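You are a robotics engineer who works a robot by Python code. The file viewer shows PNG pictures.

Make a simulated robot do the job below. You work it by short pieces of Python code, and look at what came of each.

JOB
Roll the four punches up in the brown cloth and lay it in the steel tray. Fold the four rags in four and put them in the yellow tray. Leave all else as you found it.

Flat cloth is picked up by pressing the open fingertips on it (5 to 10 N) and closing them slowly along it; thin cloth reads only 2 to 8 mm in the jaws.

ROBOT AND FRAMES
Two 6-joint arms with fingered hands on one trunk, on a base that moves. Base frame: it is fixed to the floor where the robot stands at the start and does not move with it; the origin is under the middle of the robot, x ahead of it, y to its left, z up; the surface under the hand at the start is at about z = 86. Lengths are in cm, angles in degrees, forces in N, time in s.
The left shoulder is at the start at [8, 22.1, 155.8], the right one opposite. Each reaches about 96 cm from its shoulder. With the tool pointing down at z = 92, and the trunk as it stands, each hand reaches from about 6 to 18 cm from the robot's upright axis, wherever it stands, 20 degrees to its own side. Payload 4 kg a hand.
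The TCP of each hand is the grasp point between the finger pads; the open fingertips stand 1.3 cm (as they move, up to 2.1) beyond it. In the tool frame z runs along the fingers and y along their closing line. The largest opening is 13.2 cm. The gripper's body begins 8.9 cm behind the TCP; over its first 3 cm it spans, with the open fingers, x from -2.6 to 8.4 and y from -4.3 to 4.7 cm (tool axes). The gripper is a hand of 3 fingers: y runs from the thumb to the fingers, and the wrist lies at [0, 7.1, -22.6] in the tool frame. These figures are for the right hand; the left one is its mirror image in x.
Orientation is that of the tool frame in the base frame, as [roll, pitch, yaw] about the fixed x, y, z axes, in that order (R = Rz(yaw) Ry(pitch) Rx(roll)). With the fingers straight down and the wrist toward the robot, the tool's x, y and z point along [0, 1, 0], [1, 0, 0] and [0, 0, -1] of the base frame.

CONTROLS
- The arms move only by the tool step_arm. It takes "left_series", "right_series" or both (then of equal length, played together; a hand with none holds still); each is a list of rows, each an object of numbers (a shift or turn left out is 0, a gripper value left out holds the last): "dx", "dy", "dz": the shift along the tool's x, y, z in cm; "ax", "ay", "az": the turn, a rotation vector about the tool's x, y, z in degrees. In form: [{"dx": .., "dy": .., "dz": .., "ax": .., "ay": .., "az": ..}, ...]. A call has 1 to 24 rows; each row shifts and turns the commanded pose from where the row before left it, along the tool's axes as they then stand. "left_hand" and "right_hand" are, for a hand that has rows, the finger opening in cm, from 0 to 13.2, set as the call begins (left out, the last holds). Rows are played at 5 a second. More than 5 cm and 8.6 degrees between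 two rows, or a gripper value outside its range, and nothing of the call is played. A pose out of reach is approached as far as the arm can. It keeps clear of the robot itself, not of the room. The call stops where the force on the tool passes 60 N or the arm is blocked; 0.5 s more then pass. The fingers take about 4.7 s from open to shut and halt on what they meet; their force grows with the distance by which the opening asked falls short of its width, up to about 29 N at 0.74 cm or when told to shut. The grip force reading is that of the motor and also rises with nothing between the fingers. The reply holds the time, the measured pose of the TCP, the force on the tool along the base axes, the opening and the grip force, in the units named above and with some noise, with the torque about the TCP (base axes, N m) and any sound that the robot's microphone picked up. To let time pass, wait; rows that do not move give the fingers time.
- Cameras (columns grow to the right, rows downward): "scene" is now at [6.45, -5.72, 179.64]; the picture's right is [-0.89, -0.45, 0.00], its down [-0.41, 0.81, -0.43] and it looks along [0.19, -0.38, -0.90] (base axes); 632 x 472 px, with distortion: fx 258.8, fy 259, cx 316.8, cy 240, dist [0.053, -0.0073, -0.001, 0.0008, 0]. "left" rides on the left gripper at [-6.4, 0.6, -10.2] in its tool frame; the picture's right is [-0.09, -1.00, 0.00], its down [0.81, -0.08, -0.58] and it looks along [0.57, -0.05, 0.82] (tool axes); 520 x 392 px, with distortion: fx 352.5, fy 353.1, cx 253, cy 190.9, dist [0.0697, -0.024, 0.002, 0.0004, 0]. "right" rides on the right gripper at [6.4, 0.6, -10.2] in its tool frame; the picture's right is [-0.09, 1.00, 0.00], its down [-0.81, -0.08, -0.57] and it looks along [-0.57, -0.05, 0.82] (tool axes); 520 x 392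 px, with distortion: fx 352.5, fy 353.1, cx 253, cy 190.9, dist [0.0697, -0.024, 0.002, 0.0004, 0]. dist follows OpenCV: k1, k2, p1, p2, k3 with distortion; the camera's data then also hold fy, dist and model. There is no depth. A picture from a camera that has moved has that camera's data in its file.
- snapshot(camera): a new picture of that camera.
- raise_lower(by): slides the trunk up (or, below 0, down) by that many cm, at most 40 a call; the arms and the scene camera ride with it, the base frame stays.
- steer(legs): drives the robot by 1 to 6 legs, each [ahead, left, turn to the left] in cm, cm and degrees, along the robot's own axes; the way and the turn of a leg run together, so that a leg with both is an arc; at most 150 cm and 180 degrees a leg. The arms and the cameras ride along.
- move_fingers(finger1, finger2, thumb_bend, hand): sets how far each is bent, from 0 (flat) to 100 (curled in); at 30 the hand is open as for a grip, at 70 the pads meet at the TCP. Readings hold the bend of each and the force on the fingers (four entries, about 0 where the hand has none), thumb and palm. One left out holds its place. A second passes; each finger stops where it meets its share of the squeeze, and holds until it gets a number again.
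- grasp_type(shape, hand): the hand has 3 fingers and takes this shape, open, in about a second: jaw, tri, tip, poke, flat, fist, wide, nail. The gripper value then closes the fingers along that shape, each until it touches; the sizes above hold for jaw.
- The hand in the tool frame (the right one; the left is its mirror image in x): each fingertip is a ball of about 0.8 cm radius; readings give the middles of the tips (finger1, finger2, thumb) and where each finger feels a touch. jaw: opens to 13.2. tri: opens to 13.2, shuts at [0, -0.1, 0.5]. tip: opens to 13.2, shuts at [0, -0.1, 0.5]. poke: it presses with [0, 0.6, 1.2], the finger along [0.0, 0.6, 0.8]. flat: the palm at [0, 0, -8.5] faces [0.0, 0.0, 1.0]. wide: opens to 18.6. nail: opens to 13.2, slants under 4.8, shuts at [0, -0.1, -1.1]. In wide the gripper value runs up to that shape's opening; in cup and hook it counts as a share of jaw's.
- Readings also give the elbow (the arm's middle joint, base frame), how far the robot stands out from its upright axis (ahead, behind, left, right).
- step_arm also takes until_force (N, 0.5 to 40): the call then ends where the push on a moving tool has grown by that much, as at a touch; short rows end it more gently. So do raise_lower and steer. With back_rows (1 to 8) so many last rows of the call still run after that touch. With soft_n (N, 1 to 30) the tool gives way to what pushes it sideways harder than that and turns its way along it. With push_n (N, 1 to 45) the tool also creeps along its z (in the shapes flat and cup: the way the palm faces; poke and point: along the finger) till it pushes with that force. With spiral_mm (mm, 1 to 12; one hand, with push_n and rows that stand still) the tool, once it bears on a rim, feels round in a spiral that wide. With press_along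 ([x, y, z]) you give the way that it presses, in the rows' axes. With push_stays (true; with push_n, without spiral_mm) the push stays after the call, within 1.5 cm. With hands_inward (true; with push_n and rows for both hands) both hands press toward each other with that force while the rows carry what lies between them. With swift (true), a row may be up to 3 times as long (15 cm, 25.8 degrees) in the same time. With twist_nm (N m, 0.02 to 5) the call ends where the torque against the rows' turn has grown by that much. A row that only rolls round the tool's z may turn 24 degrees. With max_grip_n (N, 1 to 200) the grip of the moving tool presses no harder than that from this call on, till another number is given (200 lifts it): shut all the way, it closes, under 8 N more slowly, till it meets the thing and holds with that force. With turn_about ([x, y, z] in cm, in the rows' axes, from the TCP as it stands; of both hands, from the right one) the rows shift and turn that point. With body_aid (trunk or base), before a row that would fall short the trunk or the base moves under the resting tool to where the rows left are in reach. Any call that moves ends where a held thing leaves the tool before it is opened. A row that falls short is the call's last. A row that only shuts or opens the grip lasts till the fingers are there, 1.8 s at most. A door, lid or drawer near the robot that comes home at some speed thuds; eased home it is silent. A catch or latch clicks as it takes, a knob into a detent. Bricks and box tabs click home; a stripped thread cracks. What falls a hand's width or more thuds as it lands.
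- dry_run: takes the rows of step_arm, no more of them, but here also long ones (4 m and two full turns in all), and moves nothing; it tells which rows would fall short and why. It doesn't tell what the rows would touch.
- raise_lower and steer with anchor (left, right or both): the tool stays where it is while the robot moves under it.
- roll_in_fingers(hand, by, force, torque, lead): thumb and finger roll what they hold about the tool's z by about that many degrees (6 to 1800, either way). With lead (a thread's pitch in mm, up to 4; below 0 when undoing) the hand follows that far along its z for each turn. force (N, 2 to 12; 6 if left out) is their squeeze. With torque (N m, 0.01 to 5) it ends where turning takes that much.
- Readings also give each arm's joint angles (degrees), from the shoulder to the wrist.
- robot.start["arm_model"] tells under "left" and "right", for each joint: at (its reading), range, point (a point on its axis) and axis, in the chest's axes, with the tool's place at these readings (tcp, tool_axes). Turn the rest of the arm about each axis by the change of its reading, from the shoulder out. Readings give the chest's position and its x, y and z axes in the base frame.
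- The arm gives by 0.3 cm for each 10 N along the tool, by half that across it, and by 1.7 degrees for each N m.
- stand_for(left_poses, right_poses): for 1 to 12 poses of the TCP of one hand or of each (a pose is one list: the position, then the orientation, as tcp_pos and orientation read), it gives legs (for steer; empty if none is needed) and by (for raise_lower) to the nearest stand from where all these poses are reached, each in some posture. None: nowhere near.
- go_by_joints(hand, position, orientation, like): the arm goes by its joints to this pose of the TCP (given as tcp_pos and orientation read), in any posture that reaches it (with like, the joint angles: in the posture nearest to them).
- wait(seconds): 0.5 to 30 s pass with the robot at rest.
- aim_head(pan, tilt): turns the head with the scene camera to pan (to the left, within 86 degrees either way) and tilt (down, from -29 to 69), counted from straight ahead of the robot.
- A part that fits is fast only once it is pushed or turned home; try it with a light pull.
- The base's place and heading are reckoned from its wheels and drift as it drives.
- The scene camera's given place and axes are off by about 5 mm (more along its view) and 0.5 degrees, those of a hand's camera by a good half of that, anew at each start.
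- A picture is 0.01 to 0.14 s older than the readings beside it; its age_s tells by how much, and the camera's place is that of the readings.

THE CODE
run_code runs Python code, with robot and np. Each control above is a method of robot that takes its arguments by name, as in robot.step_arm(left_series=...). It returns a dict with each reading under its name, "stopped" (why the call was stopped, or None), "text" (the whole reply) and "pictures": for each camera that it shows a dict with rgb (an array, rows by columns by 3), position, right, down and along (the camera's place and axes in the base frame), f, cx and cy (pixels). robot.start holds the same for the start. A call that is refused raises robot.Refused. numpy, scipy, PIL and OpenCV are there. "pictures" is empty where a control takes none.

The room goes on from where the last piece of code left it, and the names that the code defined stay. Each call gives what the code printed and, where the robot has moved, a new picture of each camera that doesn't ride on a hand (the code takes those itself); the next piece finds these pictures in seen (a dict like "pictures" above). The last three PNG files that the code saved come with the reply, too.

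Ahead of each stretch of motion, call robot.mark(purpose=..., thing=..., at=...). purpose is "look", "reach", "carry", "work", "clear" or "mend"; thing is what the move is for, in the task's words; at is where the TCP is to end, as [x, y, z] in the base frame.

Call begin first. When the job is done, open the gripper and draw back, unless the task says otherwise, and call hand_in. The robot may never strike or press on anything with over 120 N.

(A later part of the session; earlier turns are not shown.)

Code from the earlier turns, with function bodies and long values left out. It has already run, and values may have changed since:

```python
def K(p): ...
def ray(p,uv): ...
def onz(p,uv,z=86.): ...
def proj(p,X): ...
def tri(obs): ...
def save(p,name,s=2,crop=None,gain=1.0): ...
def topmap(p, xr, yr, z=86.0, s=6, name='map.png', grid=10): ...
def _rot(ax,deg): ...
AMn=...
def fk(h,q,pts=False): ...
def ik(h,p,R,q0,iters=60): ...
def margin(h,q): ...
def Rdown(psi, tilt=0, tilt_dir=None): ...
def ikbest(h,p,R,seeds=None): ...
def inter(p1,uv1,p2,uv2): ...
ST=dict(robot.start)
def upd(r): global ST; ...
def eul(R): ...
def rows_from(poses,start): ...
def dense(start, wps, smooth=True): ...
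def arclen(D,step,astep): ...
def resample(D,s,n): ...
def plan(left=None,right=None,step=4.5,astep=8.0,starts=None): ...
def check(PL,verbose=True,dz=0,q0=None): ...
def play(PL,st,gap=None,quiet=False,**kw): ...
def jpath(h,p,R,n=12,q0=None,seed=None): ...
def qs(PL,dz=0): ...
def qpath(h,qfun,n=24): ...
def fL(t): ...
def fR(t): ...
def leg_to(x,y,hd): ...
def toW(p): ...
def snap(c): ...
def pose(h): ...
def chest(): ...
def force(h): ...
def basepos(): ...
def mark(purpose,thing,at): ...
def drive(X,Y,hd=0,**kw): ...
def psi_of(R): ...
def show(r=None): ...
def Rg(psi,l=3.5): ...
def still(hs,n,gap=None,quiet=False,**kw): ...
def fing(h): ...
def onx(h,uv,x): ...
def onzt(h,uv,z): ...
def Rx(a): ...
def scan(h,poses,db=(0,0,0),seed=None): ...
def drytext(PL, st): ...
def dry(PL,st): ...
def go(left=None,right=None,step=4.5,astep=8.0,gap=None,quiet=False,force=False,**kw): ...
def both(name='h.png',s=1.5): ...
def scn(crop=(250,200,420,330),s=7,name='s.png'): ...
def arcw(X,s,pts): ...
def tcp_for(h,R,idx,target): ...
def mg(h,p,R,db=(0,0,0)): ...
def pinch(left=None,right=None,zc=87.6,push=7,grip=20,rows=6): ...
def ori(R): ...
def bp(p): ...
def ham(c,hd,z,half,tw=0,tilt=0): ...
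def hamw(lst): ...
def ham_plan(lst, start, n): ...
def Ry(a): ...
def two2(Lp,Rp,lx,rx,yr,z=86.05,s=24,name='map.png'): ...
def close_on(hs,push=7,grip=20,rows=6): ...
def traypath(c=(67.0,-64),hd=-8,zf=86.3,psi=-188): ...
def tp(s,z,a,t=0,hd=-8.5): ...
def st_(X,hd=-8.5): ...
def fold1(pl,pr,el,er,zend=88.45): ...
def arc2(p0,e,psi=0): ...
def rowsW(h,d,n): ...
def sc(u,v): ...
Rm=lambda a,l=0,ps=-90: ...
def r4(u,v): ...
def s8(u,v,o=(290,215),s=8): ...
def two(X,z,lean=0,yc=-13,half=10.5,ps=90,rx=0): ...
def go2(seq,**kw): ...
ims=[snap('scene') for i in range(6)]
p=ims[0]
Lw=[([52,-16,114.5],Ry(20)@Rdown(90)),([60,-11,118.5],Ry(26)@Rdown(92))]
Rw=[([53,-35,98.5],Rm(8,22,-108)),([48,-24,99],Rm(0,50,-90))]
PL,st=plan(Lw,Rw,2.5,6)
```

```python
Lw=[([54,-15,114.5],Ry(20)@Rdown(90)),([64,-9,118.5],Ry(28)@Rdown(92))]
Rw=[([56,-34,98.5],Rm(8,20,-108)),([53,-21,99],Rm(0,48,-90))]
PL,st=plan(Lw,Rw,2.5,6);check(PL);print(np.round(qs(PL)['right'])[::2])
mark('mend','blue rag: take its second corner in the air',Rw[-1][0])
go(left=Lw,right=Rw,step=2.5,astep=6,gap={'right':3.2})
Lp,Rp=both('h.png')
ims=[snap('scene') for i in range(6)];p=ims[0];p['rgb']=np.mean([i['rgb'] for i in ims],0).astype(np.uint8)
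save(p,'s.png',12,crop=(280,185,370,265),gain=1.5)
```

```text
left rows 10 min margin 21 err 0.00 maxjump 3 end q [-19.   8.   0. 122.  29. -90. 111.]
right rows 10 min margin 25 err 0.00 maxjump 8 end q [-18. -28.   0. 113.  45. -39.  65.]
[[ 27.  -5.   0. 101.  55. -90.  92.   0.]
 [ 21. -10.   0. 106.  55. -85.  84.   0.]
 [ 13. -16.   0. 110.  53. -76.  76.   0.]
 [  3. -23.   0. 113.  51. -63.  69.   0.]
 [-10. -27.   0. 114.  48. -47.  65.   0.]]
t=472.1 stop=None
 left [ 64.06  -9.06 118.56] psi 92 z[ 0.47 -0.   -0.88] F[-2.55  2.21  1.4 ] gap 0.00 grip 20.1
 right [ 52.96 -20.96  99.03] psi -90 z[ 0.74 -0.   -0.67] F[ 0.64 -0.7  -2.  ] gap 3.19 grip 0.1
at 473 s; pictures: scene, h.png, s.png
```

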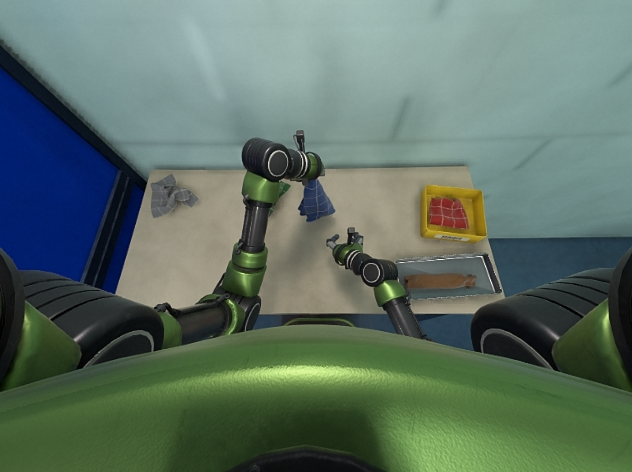

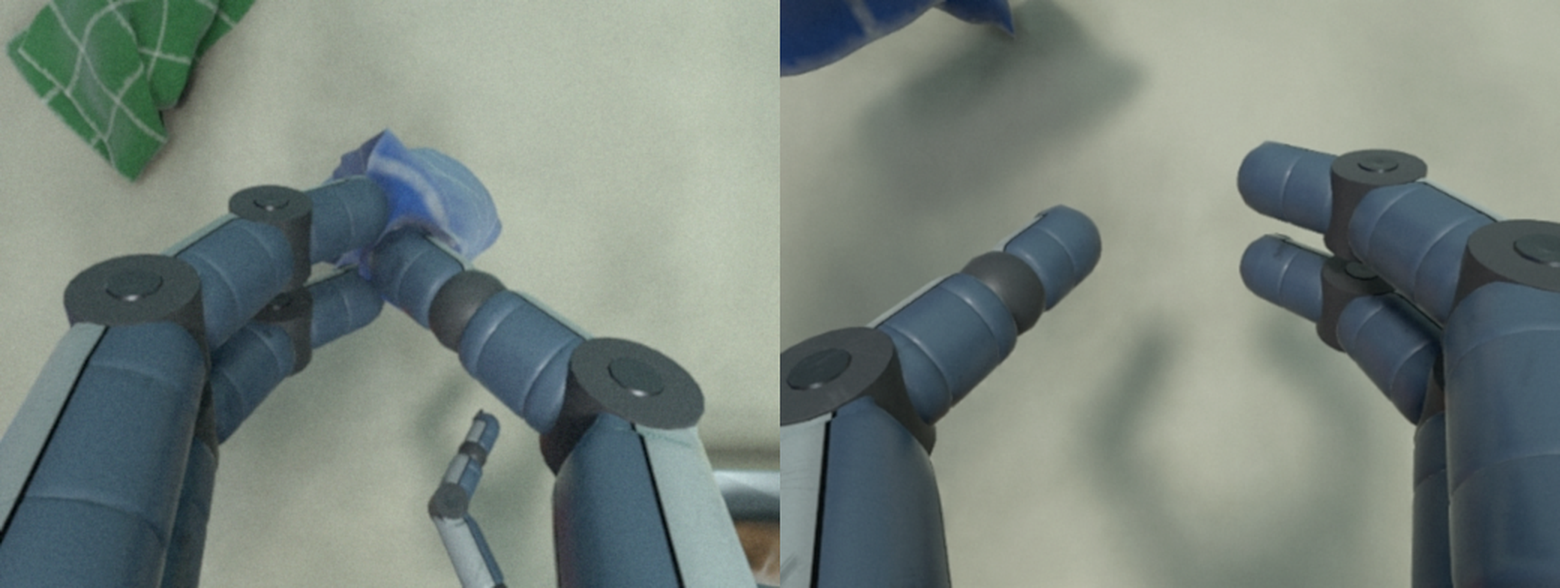

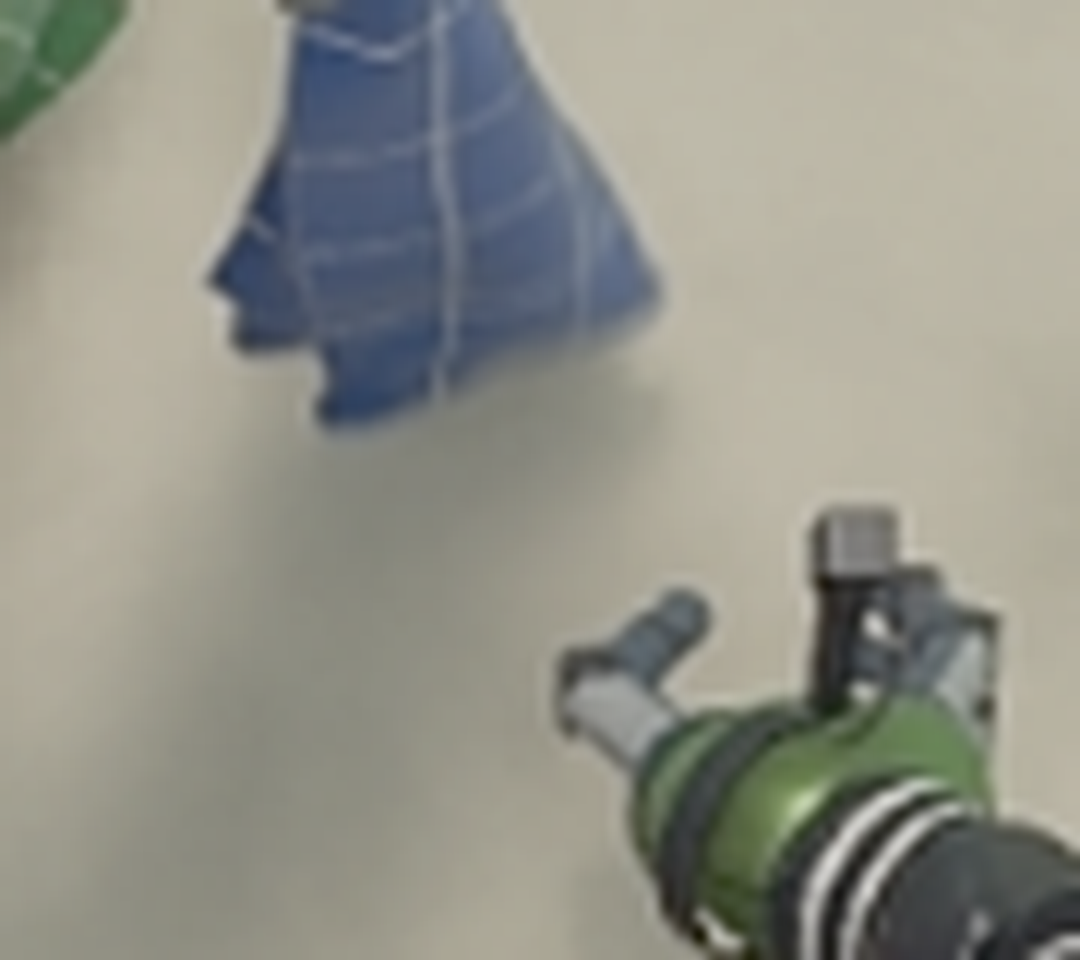

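```python
q0=ST['left_joint angles']
for ps in (130,145,160,175):
    for l,d in ((28,0),(28,30),(35,-20),(15,0)):
        print(ps,l,d,scan('left',[([64,-9,118.5],Rdown(ps,l,d))],seed=q0))
print(AMn['left']['rg'])
```

```text
130 28 0 ['[-23, 2, 125, 10, -67, 147] m22 e0.0 elb[ 22.   8. 119.]']
130 28 30 ['[-30, 8, 121, -5, -78, 149] m23 e0.0 elb[ 25.   6. 119.]']
130 35 -20 ['[-18, -4, 126, 26, -55, 140] m21 e0.0 elb[ 19.  10. 118.]']
130 15 0 ['[-21, 10, 121, 14, -82, 151] m21 e0.0 elb[ 27.   7. 120.]']
145 28 0 ['[-26, 1, 126, -2, -62, 165] m7 e0.0 elb[ 22.   8. 118.]']
145 28 30 ['[-33, 7, 121, -16, -73, 165] m7 e0.0 elb[ 25.   6. 119.]']
145 35 -20 ['[-21, -5, 127, 12, -49, 161] m11 e0.0 elb[ 18.  10. 118.]']
145 15 0 ['[-23, 9, 122, 3, -78, 166] m6 e0.0 elb[ 27.   6. 119.]']
160 28 0 ['[-29, 1, 125, -17, -61, 172] m0 e6.8 elb[ 22.   8. 118.]']
160 28 30 ['[-35, 7, 120, -28, -72, 172] m0 e5.3 elb[ 24.   6. 119.]']
160 35 -20 ['[-24, -5, 127, -6, -47, 172] m0 e7.0 elb[ 18.  10. 118.]']
160 15 0 ['[-26, 9, 122, -9, -77, 172] m0 e5.5 elb[ 26.   6. 119.]']
175 28 0 ['[-33, 3, 124, -30, -65, 172] m0 e16.9 elb[ 23.   7. 119.]']
175 28 30 ['[-38, 9, 117, -40, -74, 172] m0 e14.4 elb[ 25.   5. 119.]']
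175 35 -20 ['[-28, -3, 127, -22, -53, 172] m0 e19.2 elb[ 20.   9. 118.]']
175 15 0 ['[-29, 11, 120, -21, -79, 172] m0 e14.0 elb[ 27.   5. 120.]']
[[-107.  107.]
 [ -66.  124.]
 [   0.    0.]
 [   2.  147.]
 [-164.  164.]
 [-115.  115.]
 [-172.  172.]]
at 473 s; pictures: none, as the robot has not moved
```

```python
go(left=[([64,-9,118.5],Rdown(147,28,12))],right=[([51,-10,99],Rm(0,58,-96))],step=2.5,astep=5)
r=upd(robot.wait(seconds=0.6))
Lp,Rp=both('h.png')
save(Rp,'a.png',2,gain=1.5)
ims=[snap('scene') for i in range(4)];p=ims[0];p['rgb']=np.mean([i['rgb'] for i in ims],0).astype(np.uint8)
save(p,'s.png',12,crop=(275,175,365,255),gain=1.5)
```

```text
t=478.3 stop=None
 left [ 64.03  -8.97 118.48] psi 143 z[ 0.46  0.1  -0.88] F[-0.54  0.87 -1.2 ] gap 0.00 grip 19.6
 right [51.   -9.92 99.02] psi -93 z[ 0.85  0.01 -0.53] F[ 0.63 -0.92 -2.1 ] gap 3.19 grip 0.0
at 480 s; pictures: scene, h.png, a.png, s.png
```

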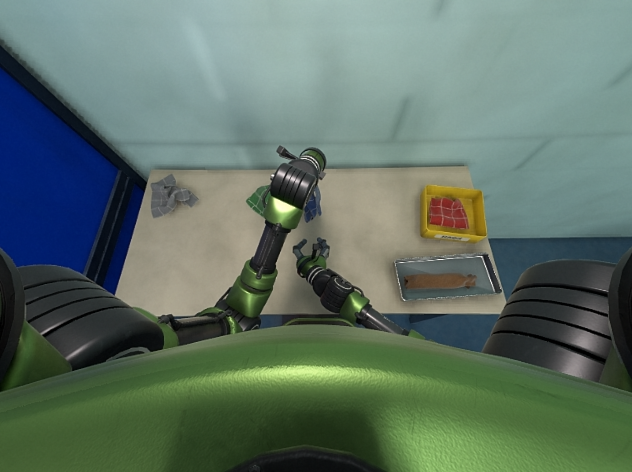

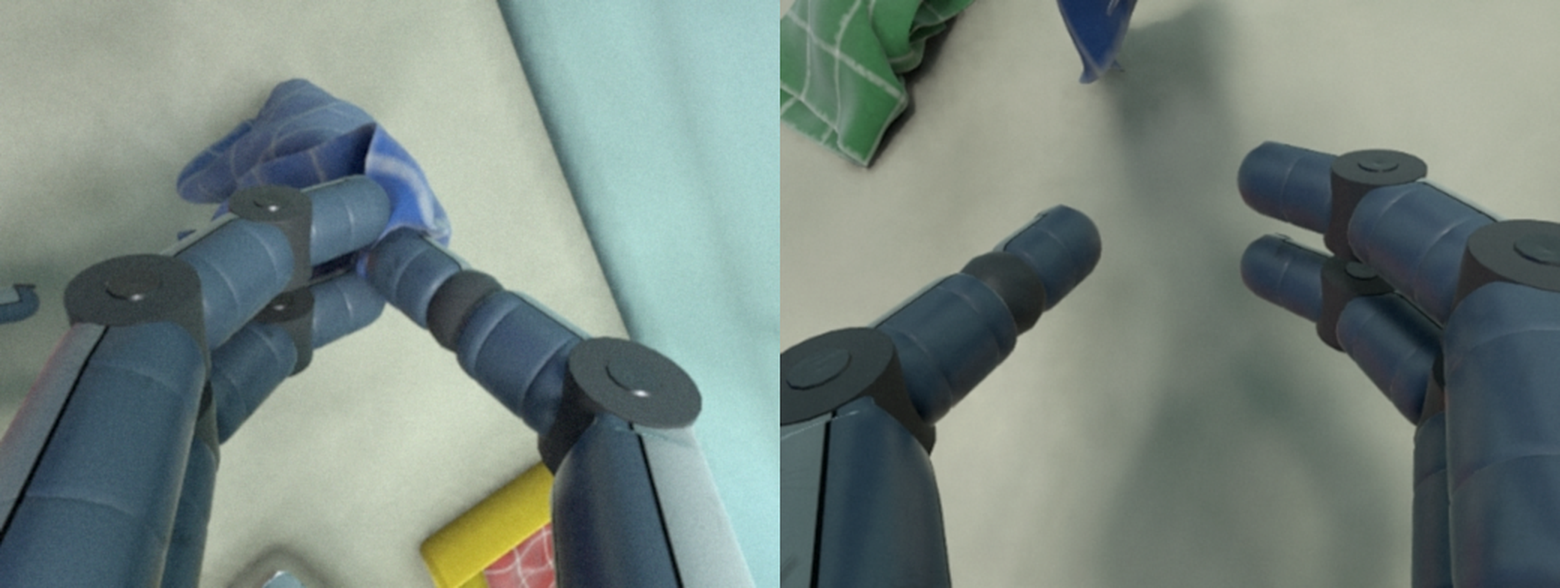

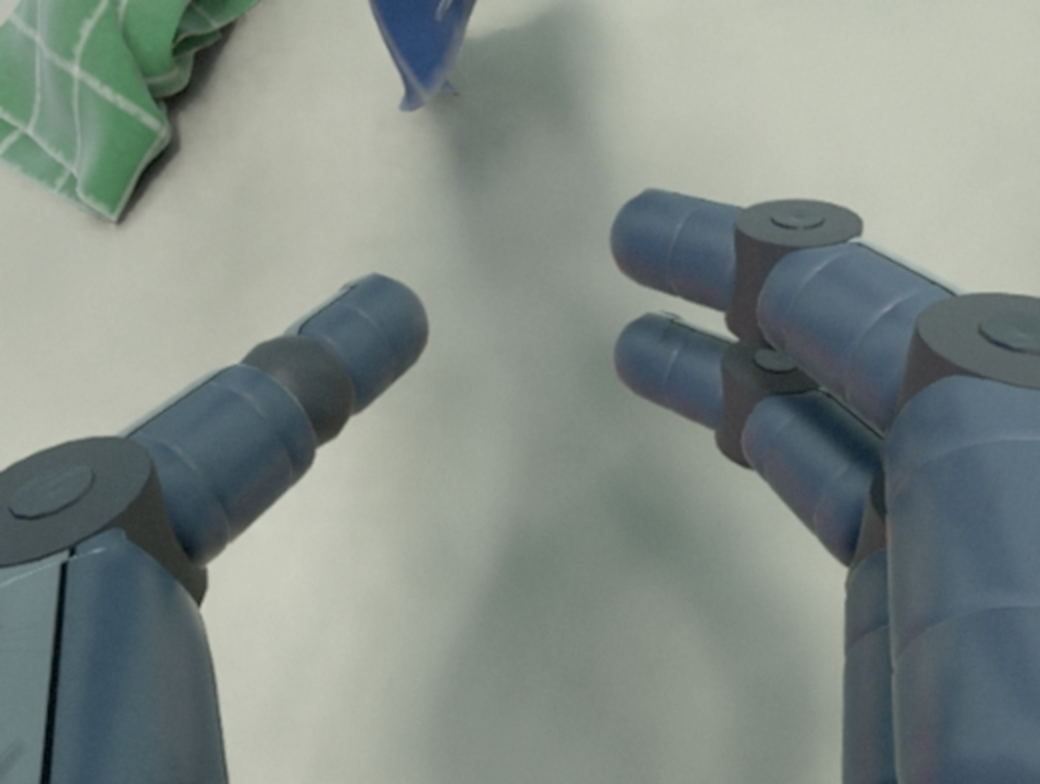

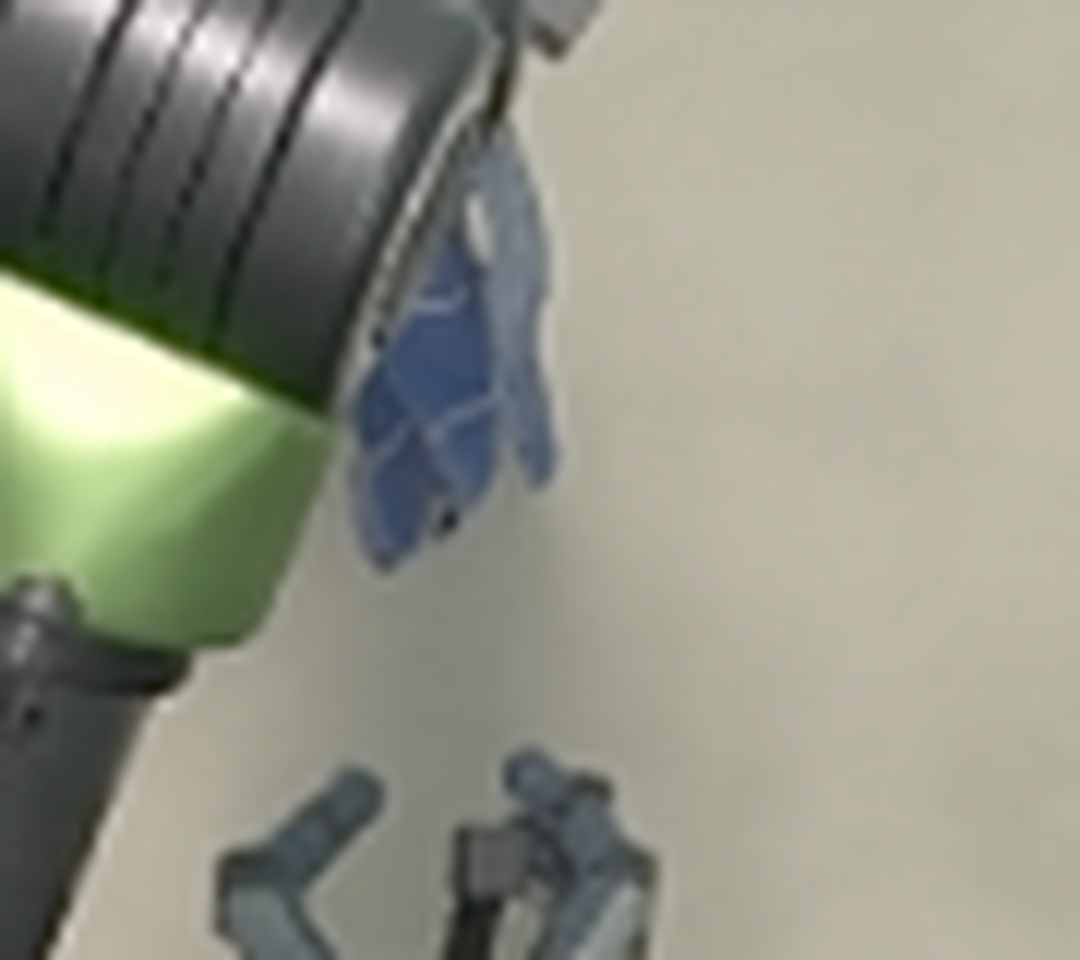

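```python
def s12(u,v,o=(275,175)): return (o[0]+u/12,o[1]+v/12)
A_=pose('left')[0]
for nm,uv in (('B',(540,487)),('D?',(385,570)),('C?',(445,520)),('edge mid',(500,330))):
    print(nm,[(np.round(onz(p,s12(*uv),z),1).tolist(),round(np.linalg.norm(onz(p,s12(*uv),z)-A_),1)) for z in (87,92,95,98,104)])
print(tri([(p,s12(385,570)),(Rp,(410/2,107/2))]),tri([(p,s12(445,520)),(Rp,(457/2,93/2))]))
X=onz(p,s12(540,487),95);print(proj(Rp,X)*2,proj(Lp,X)*1.5)
```

```text
B [([66.7, -13.3, 87.0], np.float64(31.9)), ([64.1, -13.2, 92.0], np.float64(26.8)), ([62.5, -13.1, 95.0], np.float64(23.9)), ([61.0, -13.1, 98.0], np.float64(21.1)), ([57.9, -13.0, 104.0], np.float64(16.2))]
D? [([63.6, -8.1, 87.0], np.float64(31.5)), ([61.2, -8.3, 92.0], np.float64(26.6)), ([59.8, -8.5, 95.0], np.float64(23.9)), ([58.3, -8.6, 98.0], np.float64(21.3)), ([55.4, -8.8, 104.0], np.float64(16.9))]
C? [([65.5, -10.1, 87.0], np.float64(31.5)), ([62.9, -10.2, 92.0], np.float64(26.5)), ([61.4, -10.3, 95.0], np.float64(23.7)), ([59.9, -10.3, 98.0], np.float64(20.9)), ([56.9, -10.4, 104.0], np.float64(16.2))]
edge mid [([72.6, -11.9, 87.0], np.float64(32.8)), ([69.7, -11.9, 92.0], np.float64(27.3)), ([68.0, -11.9, 95.0], np.float64(24.0)), ([66.3, -11.9, 98.0], np.float64(20.8)), ([62.8, -11.9, 104.0], np.float64(14.8))]
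(array([58.61, -8.36, 97.21]), [0.21798757294291884, 0.21798757294292412]) (array([61.27, -9.6 , 94.91]), [0.6909958401975197, 0.6909958401975144])
[[598.64  16.32]] [[263.28 243.57]]
at 480 s; pictures: none, as the robot has not moved
```

```python
go(right=[([55,-13.2,97.6],Rm(0,76,-92))],step=2,astep=5,gap={'right':2.6})
Rp=snap('right');save(Rp,'a.png',2,gain=1.6)
ims=[snap('scene') for i in range(4)];p=ims[0];p['rgb']=np.mean([i['rgb'] for i in ims],0).astype(np.uint8)
save(p,'s.png',12,crop=(275,175,365,255),gain=1.5)
```

```text
right hand would fall short: row 2, 3, 4 (row 2: joint 6 at its end (1 is at the shoulder); short by 0.6 cm and 3.0 degrees; another posture of the arm reaches the last pose; with body_aid the robot looks for a place from which the rows are in reach)
right rows 4 min margin 0 err 40.06 maxjump 41 end q [ -58.  -17.    0.   77. -139.  -26.  172.]
Traceback (most recent call last):
  File "code163", line 1, in <module>
    go(right=[([55,-13.2,97.6],Rm(0,76,-92))],step=2,astep=5,gap={'right':2.6})
    ~~^^^^^^^^^^^^^^^^^^^^^^^^^^^^^^^^^^^^^^^^^^^^^^^^^^^^^^^^^^^^^^^^^^^^^^^^^
  File "code42", line 13, in go
    print(t);check(PL);raise RuntimeError('path not reachable')
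                       ^^^^^^^^^^^^^^^^^^^^^^^^^^^^^^^^^^^^^^^^
RuntimeError: path not reachable
at 480 s; pictures: scene
```

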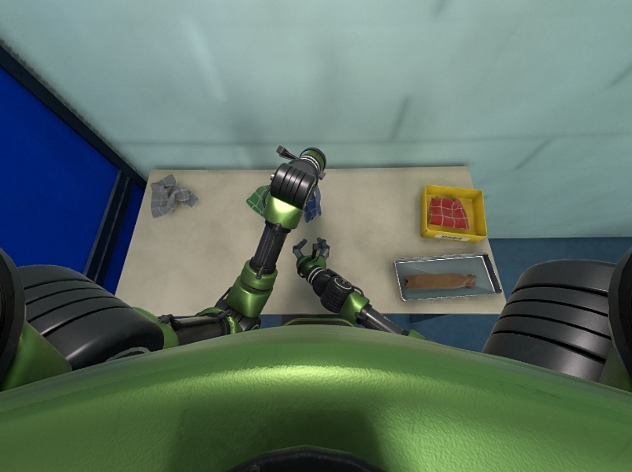

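```python
q0=ST['right_joint angles'];print(q0)
def Rzd(a):
    a=np.radians(a);return np.array([[np.cos(a),-np.sin(a),0],[np.sin(a),np.cos(a),0],[0,0,1]])
def Rh(hd,lean,roll=0): return Rzd(hd)@Ry(lean)@Rdown(-90+roll)
for hd in (0,15,30):
    for l in (55,65,75):
        u=np.array([np.cos(np.radians(hd)),np.sin(np.radians(hd)),0])
        B=np.array([63.2,-13.1,96.6])
        print(hd,l,scan('right',[(B-7*u,Rh(hd,l)),(B,Rh(hd,l))],seed=[-20,-20,0,100,50,-40,60]))
```

```text
[-51.8, -23.5, 0.0, 103.5, -37.8, -12.9, 155.8]
0 55 ['[-35, -19, 99, 32, -19, 79] m47 e0.0 elb[ 10. -39. 119.]', '[-27, -10, 92, 43, -25, 66] m55 e0.0 elb[ 15. -35. 118.]']
0 65 ['[-37, -20, 93, 61, -6, 44] m46 e0.0 elb[ 10. -39. 119.]', '[-29, -11, 87, 70, -14, 33] m55 e0.0 elb[ 15. -36. 118.]']
0 75 ['[-40, -19, 86, 164, -11, -73] m0 e4.7 elb[ 11. -39. 119.]', '[-30, -10, 79, 131, -14, -34] m33 e0.0 elb[ 15. -35. 118.]']
15 55 ['[-18, -20, 99, 63, -43, 38] m46 e0.0 elb[  9. -37. 119.]', '[-17, -9, 91, 61, -45, 40] m56 e0.0 elb[ 15. -35. 118.]']
15 65 ['[-18, -21, 94, 80, -38, 14] m45 e0.0 elb[  8. -37. 119.]', '[-18, -11, 86, 78, -39, 17] m55 e0.0 elb[ 15. -35. 118.]']
15 75 ['[-19, -20, 87, 102, -38, -13] m46 e0.0 elb[  9. -37. 119.]', '[-18, -10, 79, 99, -38, -10] m56 e0.0 elb[ 15. -35. 118.]']
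30 55 ['[-4, -15, 96, 65, -70, 24] m45 e0.0 elb[ 12. -34. 119.]', '[-10, -5, 87, 65, -65, 27] m50 e0.0 elb[ 18. -34. 118.]']
30 65 ['[-2, -16, 91, 76, -67, 8] m48 e0.0 elb[ 11. -34. 119.]', '[-8, -7, 82, 76, -62, 10] m53 e0.0 elb[ 17. -34. 118.]']
30 75 ['[-1, -15, 83, 86, -68, -9] m47 e0.0 elb[ 11. -34. 119.]', '[-7, -6, 75, 88, -62, -8] m53 e0.0 elb[ 18. -34. 118.]']
at 480 s; pictures: none, as the robot has not moved
```

```python
W_=[([53,-12.5,98.5],Rh(4,53)),([55,-14.5,98],Rh(13,60)),([56.2,-15,97.6],Rh(15,70))]
PL,st=plan(None,W_,1.2,2.5);check(PL);print(drytext(PL,st));print(np.round(qs(PL)['right']))
if 'fall short' not in drytext(PL,st):
    play(PL,st,gap={'right':2.8})
    Rp=snap('right');save(Rp,'a.png',2,gain=1.6)
    ims=[snap('scene') for i in range(4)];p=ims[0];p['rgb']=np.mean([i['rgb'] for i in ims],0).astype(np.uint8)
    save(p,'s.png',12,crop=(275,175,365,255),gain=1.5)
```

```text
right rows 13 min margin 41 err 0.02 maxjump 30 end q [-19. -22.   0.  93.  89. -37.   3.]
every row is in reach
[[-47. -23.   0. 104. -10. -13. 126.   0.]
 [-44. -24.   0. 105.  10. -15. 105.   0.]
 [-40. -24.   0. 106.  23. -19.  91.   0.]
 [-37. -23.   0. 106.  30. -24.  82.   0.]
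 [-34. -24.   0. 106.  40. -25.  70.   0.]
 [-31. -24.   0. 105.  49. -27.  59.   0.]
 [-28. -24.   0. 104.  57. -29.  48.   0.]
 [-25. -23.   0. 102.  63. -32.  39.   0.]
 [-22. -23.   0. 101.  68. -35.  31.   0.]
 [-21. -23.   0.  99.  73. -35.  24.   0.]
 [-20. -23.   0.  97.  79. -35.  17.   0.]
 [-20. -22.   0.  95.  84. -36.  10.   0.]
 [-19. -22.   0.  93.  89. -37.   3.   0.]]
t=482.9 stop=None
 left [ 64.    -8.97 118.5 ] psi 143 z[ 0.46  0.1  -0.88] F[ 0.13  0.85 -1.5 ] gap 0.00 grip 20.0
 right [ 56.16 -15.09  97.57] psi -75 z[ 0.91  0.24 -0.34] F[ 0.28  0.3  -2.5 ] gap 2.78 grip 0.0
at 483 s; pictures: scene, a.png, s.png
```

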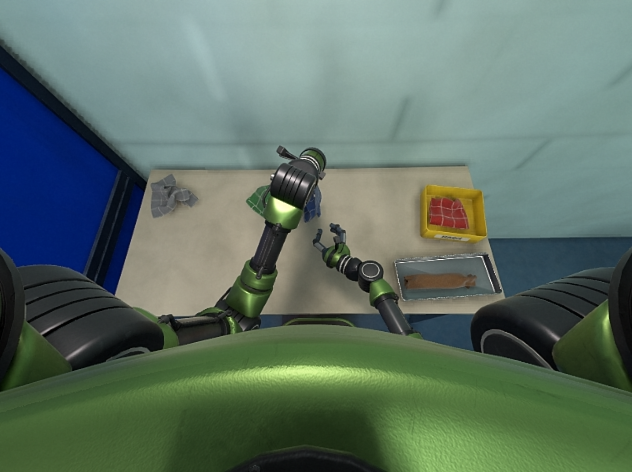

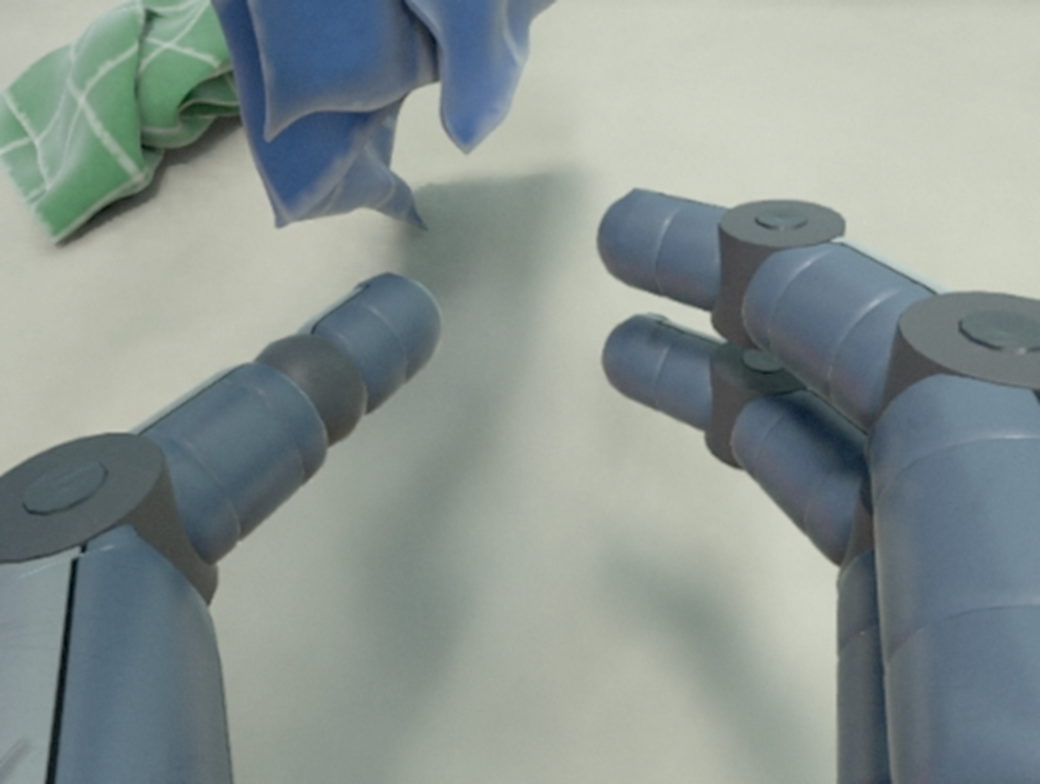

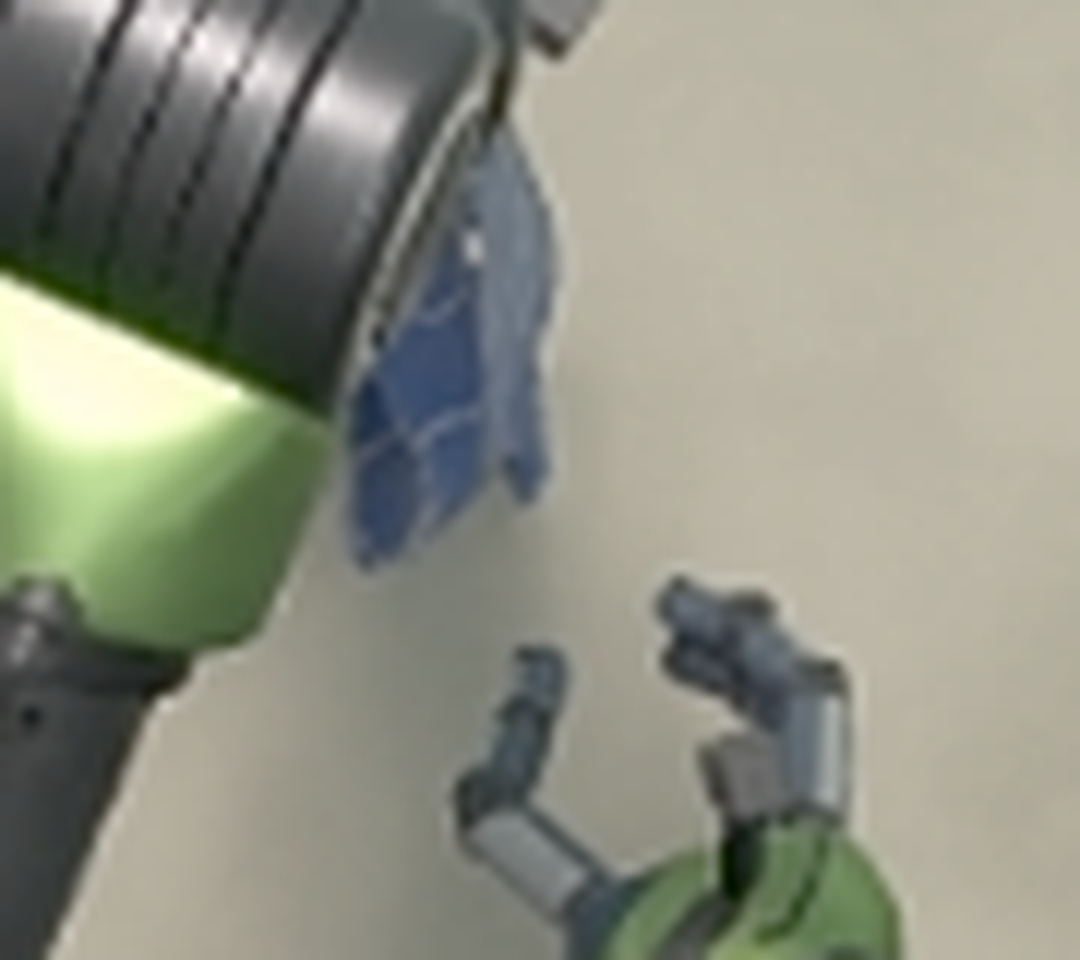

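```python
for nm,a,b in (('B',(528,502),(467,152)),('D',(368,568),(278,225)),('E',(425,535),(268,138)),('Bside',(548,470),(508,105))):
    X,e=tri([(p,s12(*a)),(Rp,np.array(b)/2)]);print(nm,X,np.round(e,2),round(np.linalg.norm(X-A_),1))
Rs_=[snap('right')['rgb'] for i in range(4)];Rp['rgb']=np.mean(Rs_,0).astype(np.uint8)
save(Rp,'a.png',6,crop=(100,0,290,130),gain=1.8)
```

```text
B [ 60.94 -12.97  97.5 ] [0.26 0.26] 21.6
D [59.99 -8.17 95.45] [0.38 0.38] 23.4
E [59.11 -9.85 98.93] [0.13 0.13] 20.2
Bside [ 61.67 -13.65  98.16] [0.35 0.35] 21.0
at 483 s; pictures: a.png
```

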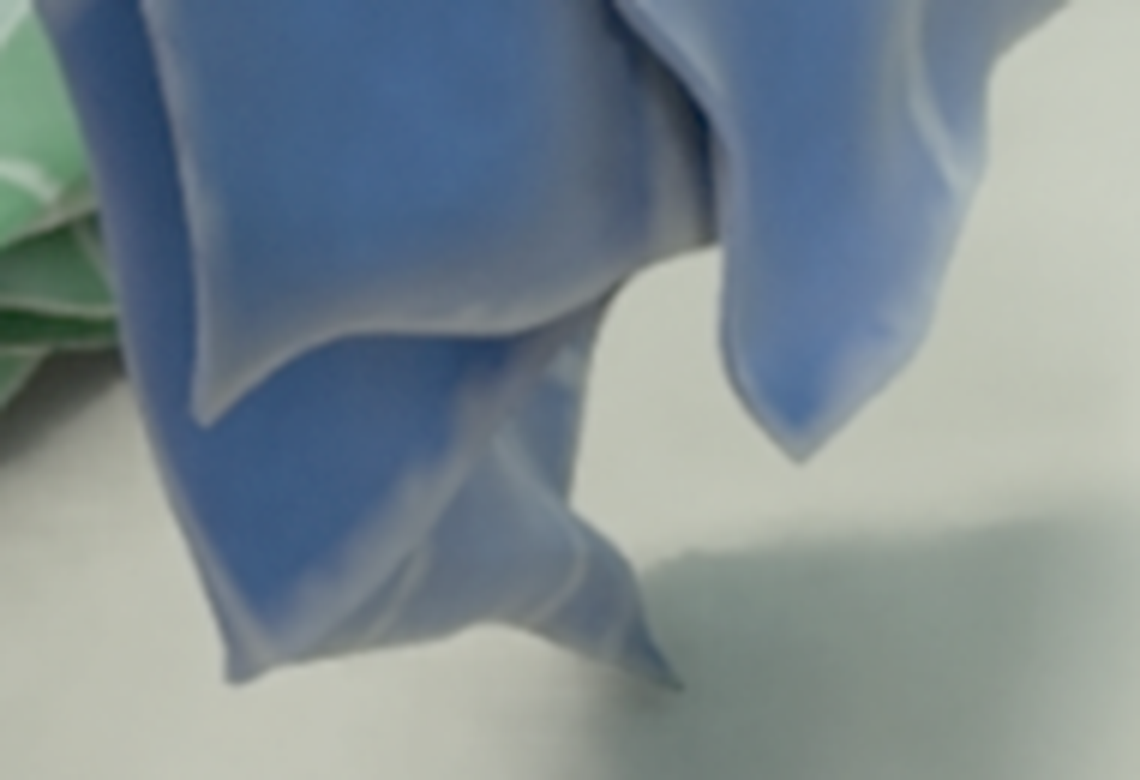

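```python
Rg_=Rh(22,70);T=np.array([61.9,-13.3,98.9]);u=Rg_[:,2]
go(right=[(T-3.2*u,Rg_),(T,Rg_)],step=0.8,astep=3)
Rp=snap('right');save(Rp,'a.png',2,gain=1.6)
ims=[snap('scene') for i in range(4)];p=ims[0];p['rgb']=np.mean([i['rgb'] for i in ims],0).astype(np.uint8)
save(p,'s.png',12,crop=(275,175,365,255),gain=1.5)
```

```text
t=485.3 stop=None
 left [ 64.01  -8.97 118.5 ] psi 143 z[ 0.46  0.1  -0.88] F[-0.5   0.96 -1.  ] gap 0.00 grip 20.3
 right [ 61.97 -13.26  98.92] psi -68 z[ 0.87  0.35 -0.34] F[ 0.15  0.26 -2.2 ] gap 2.78 grip 0.1
at 486 s; pictures: scene, a.png, s.png
```

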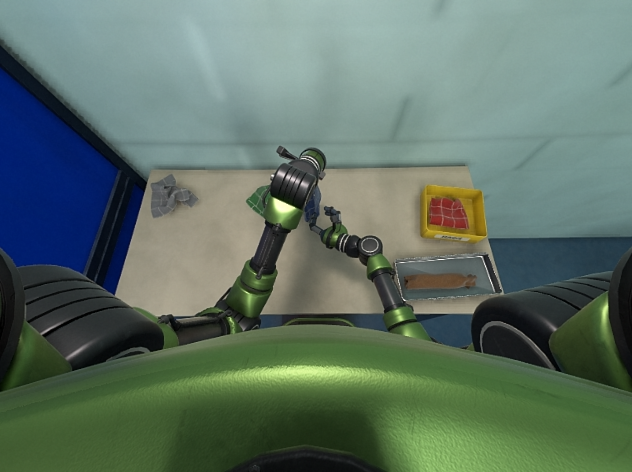

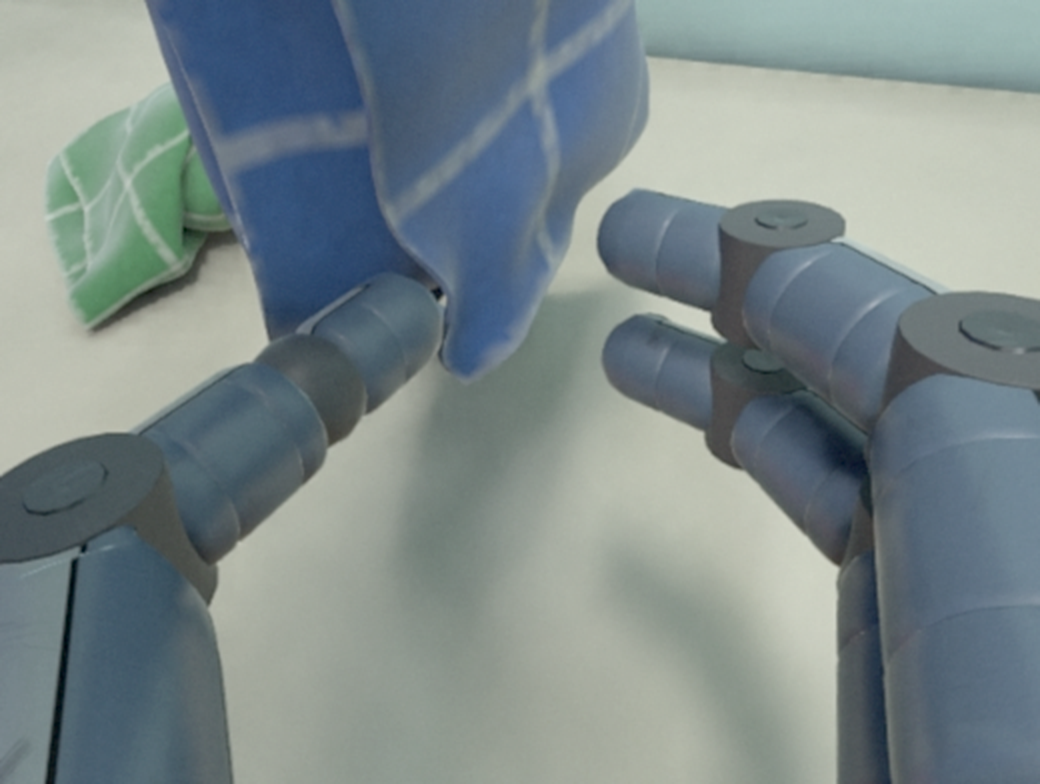

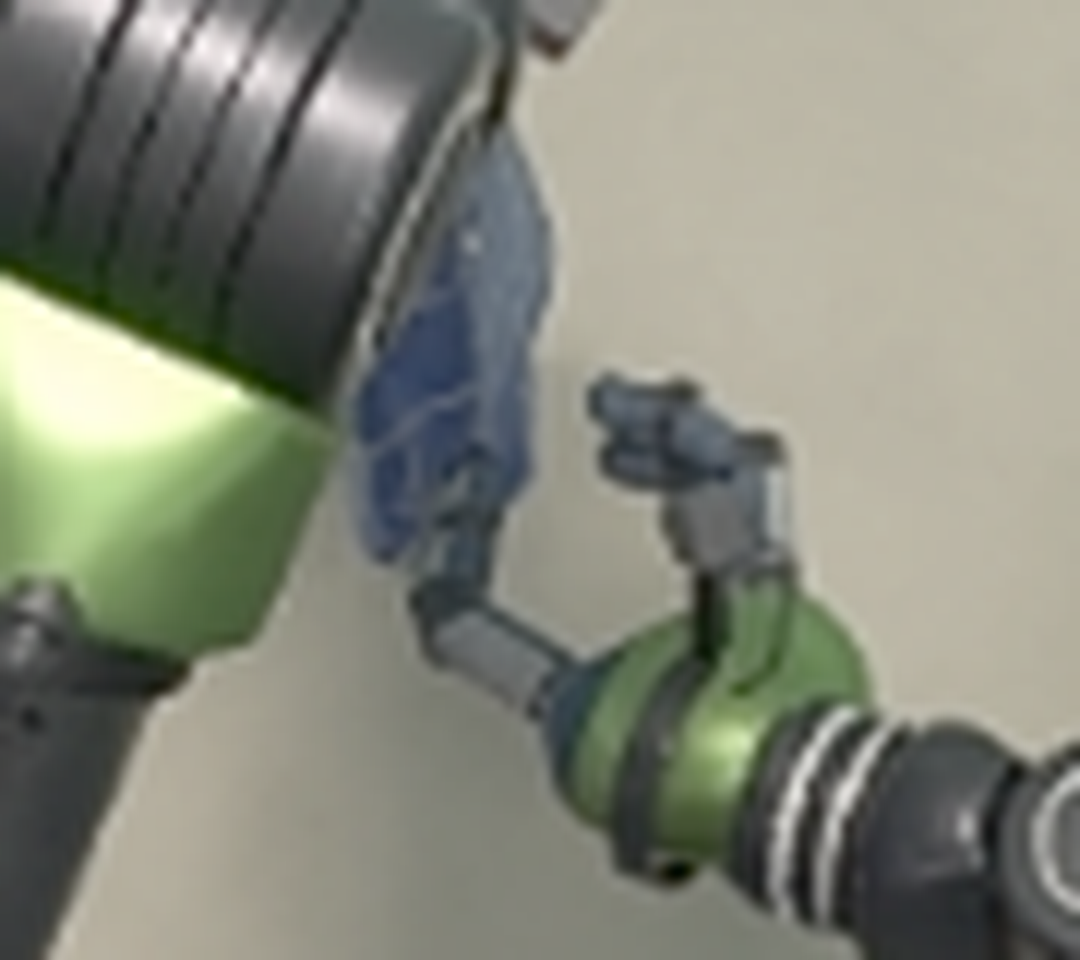

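```python
T2=T+1.0*u+0.45*Rg_[:,0]-0.3*Rg_[:,1]
go(right=[(T2,Rg_)],step=0.6,quiet=True)
still(['right'],2,gap={'right':0},max_grip_n=20)
Rp=snap('right');save(Rp,'a.png',2,gain=1.6)
```

```text
t=488.8 stop=None
 left [ 64.01  -8.97 118.5 ] psi 143 z[ 0.46  0.1  -0.88] F[-1.19  0.32 -1.3 ] gap 0.00 grip 20.1
 right [ 62.77 -12.66  98.98] psi -68 z[ 0.87  0.35 -0.34] F[ 0.23  0.21 -2.3 ] gap 0.00 grip 20.4
at 489 s; pictures: scene, a.png
```

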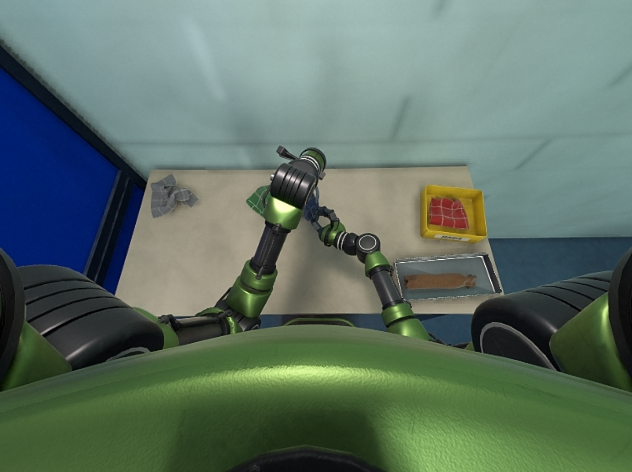

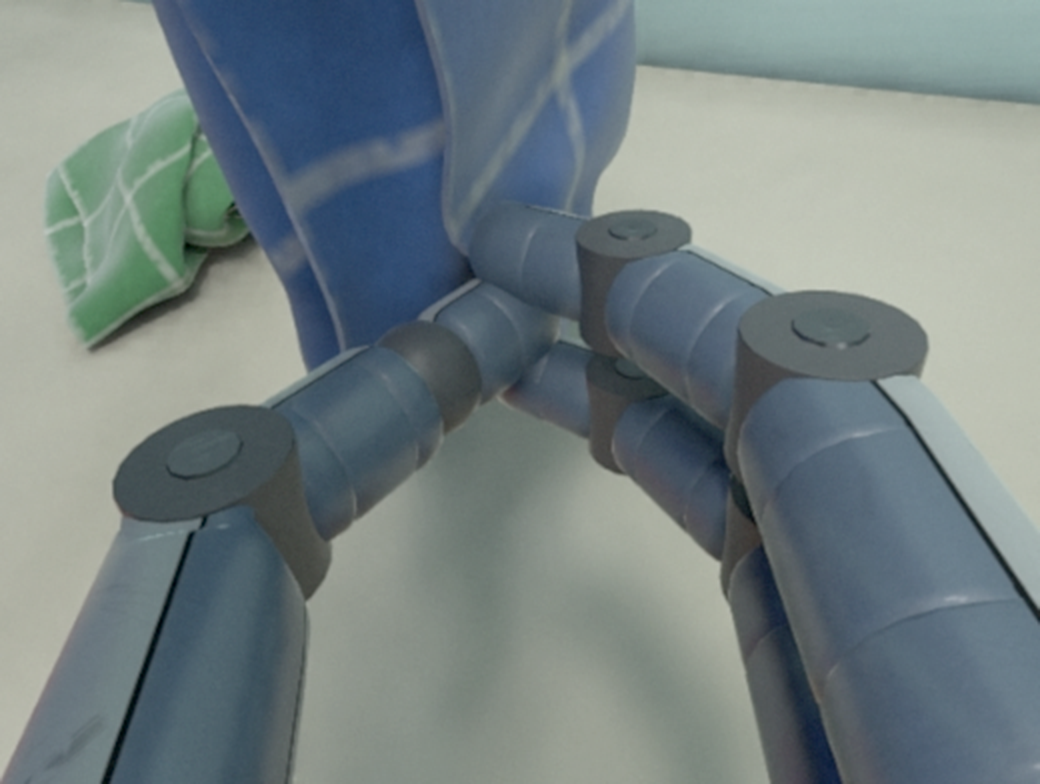

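```python
def camat(cam,h,pn,Rn):
    p0,R0=pose(h);D=Rn@R0.T;c=dict(cam)
    c['position']=np.array(pn)+D@(np.array(cam['position'])-p0)
    for k in ('right','down','along'): c[k]=D@np.array(cam[k])
    return c
C1=camat(Rp,'right',[56.16,-15.09,97.57],Rh(15,70));C2=camat(Rp,'right',[61.97,-13.26,98.92],Rh(22,70))
X,e=tri([(C1,(467/2,152/2)),(C2,(465/2,380/2))]);print('B',X,e,np.linalg.norm(X-A_))
X2,e=tri([(C1,(520/2,62/2)),(C2,(556/2,262/2))]);print('line on BC',X2,e,np.linalg.norm(X2-X))
print(ST['right_fingertips'],ST['left_fingertips'])
```

```text
B [ 62.58 -12.29  96.41] [0.31097101453182147, 0.3109710145318234] 22.371329987507362
line on BC [ 66.43 -12.89  96.32] [0.15791972609957594, 0.15791972609956817] 3.8930369952750903
[[1.24, 0.12, 0.5], [-1.17, 0.14, 0.51], [0.0, -0.2, 0.28]] [[-1.21, 0.48, 0.61], [1.26, 0.32, 0.52], [-0.04, -0.71, 0.28]]
at 489 s; pictures: none, as the robot has not moved
```

```python
def held(h):
    T_=np.array(ST[h+'_fingertips']);return round(float(T_[:2,1].mean()-T_[2,1]),2)
Rg_=Rh(14,70)
go(right=[([62.3,-12.8,98.3],Rh(18,70))],step=0.2,gap={'right':2.6},quiet=True)
Ra=snap('right')
go(right=[([64.4,-12.3,97.9],Rg_)],step=0.6,astep=2)
Rp=snap('right');save(np.hstack([Ra['rgb'],Rp['rgb']]),'a.png',1.6,gain=1.6)
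```

```text
t=491.8 stop=None
 left [ 64.01  -8.97 118.5 ] psi 143 z[ 0.46  0.1  -0.88] F[-0.11  0.63 -1.1 ] gap 0.00 grip 20.3
 right [ 64.39 -12.25  97.91] psi -76 z[ 0.91  0.23 -0.34] F[ 0.04 -0.14 -2.1 ] gap 2.55 grip 0.0
at 492 s; pictures: scene, a.png
```

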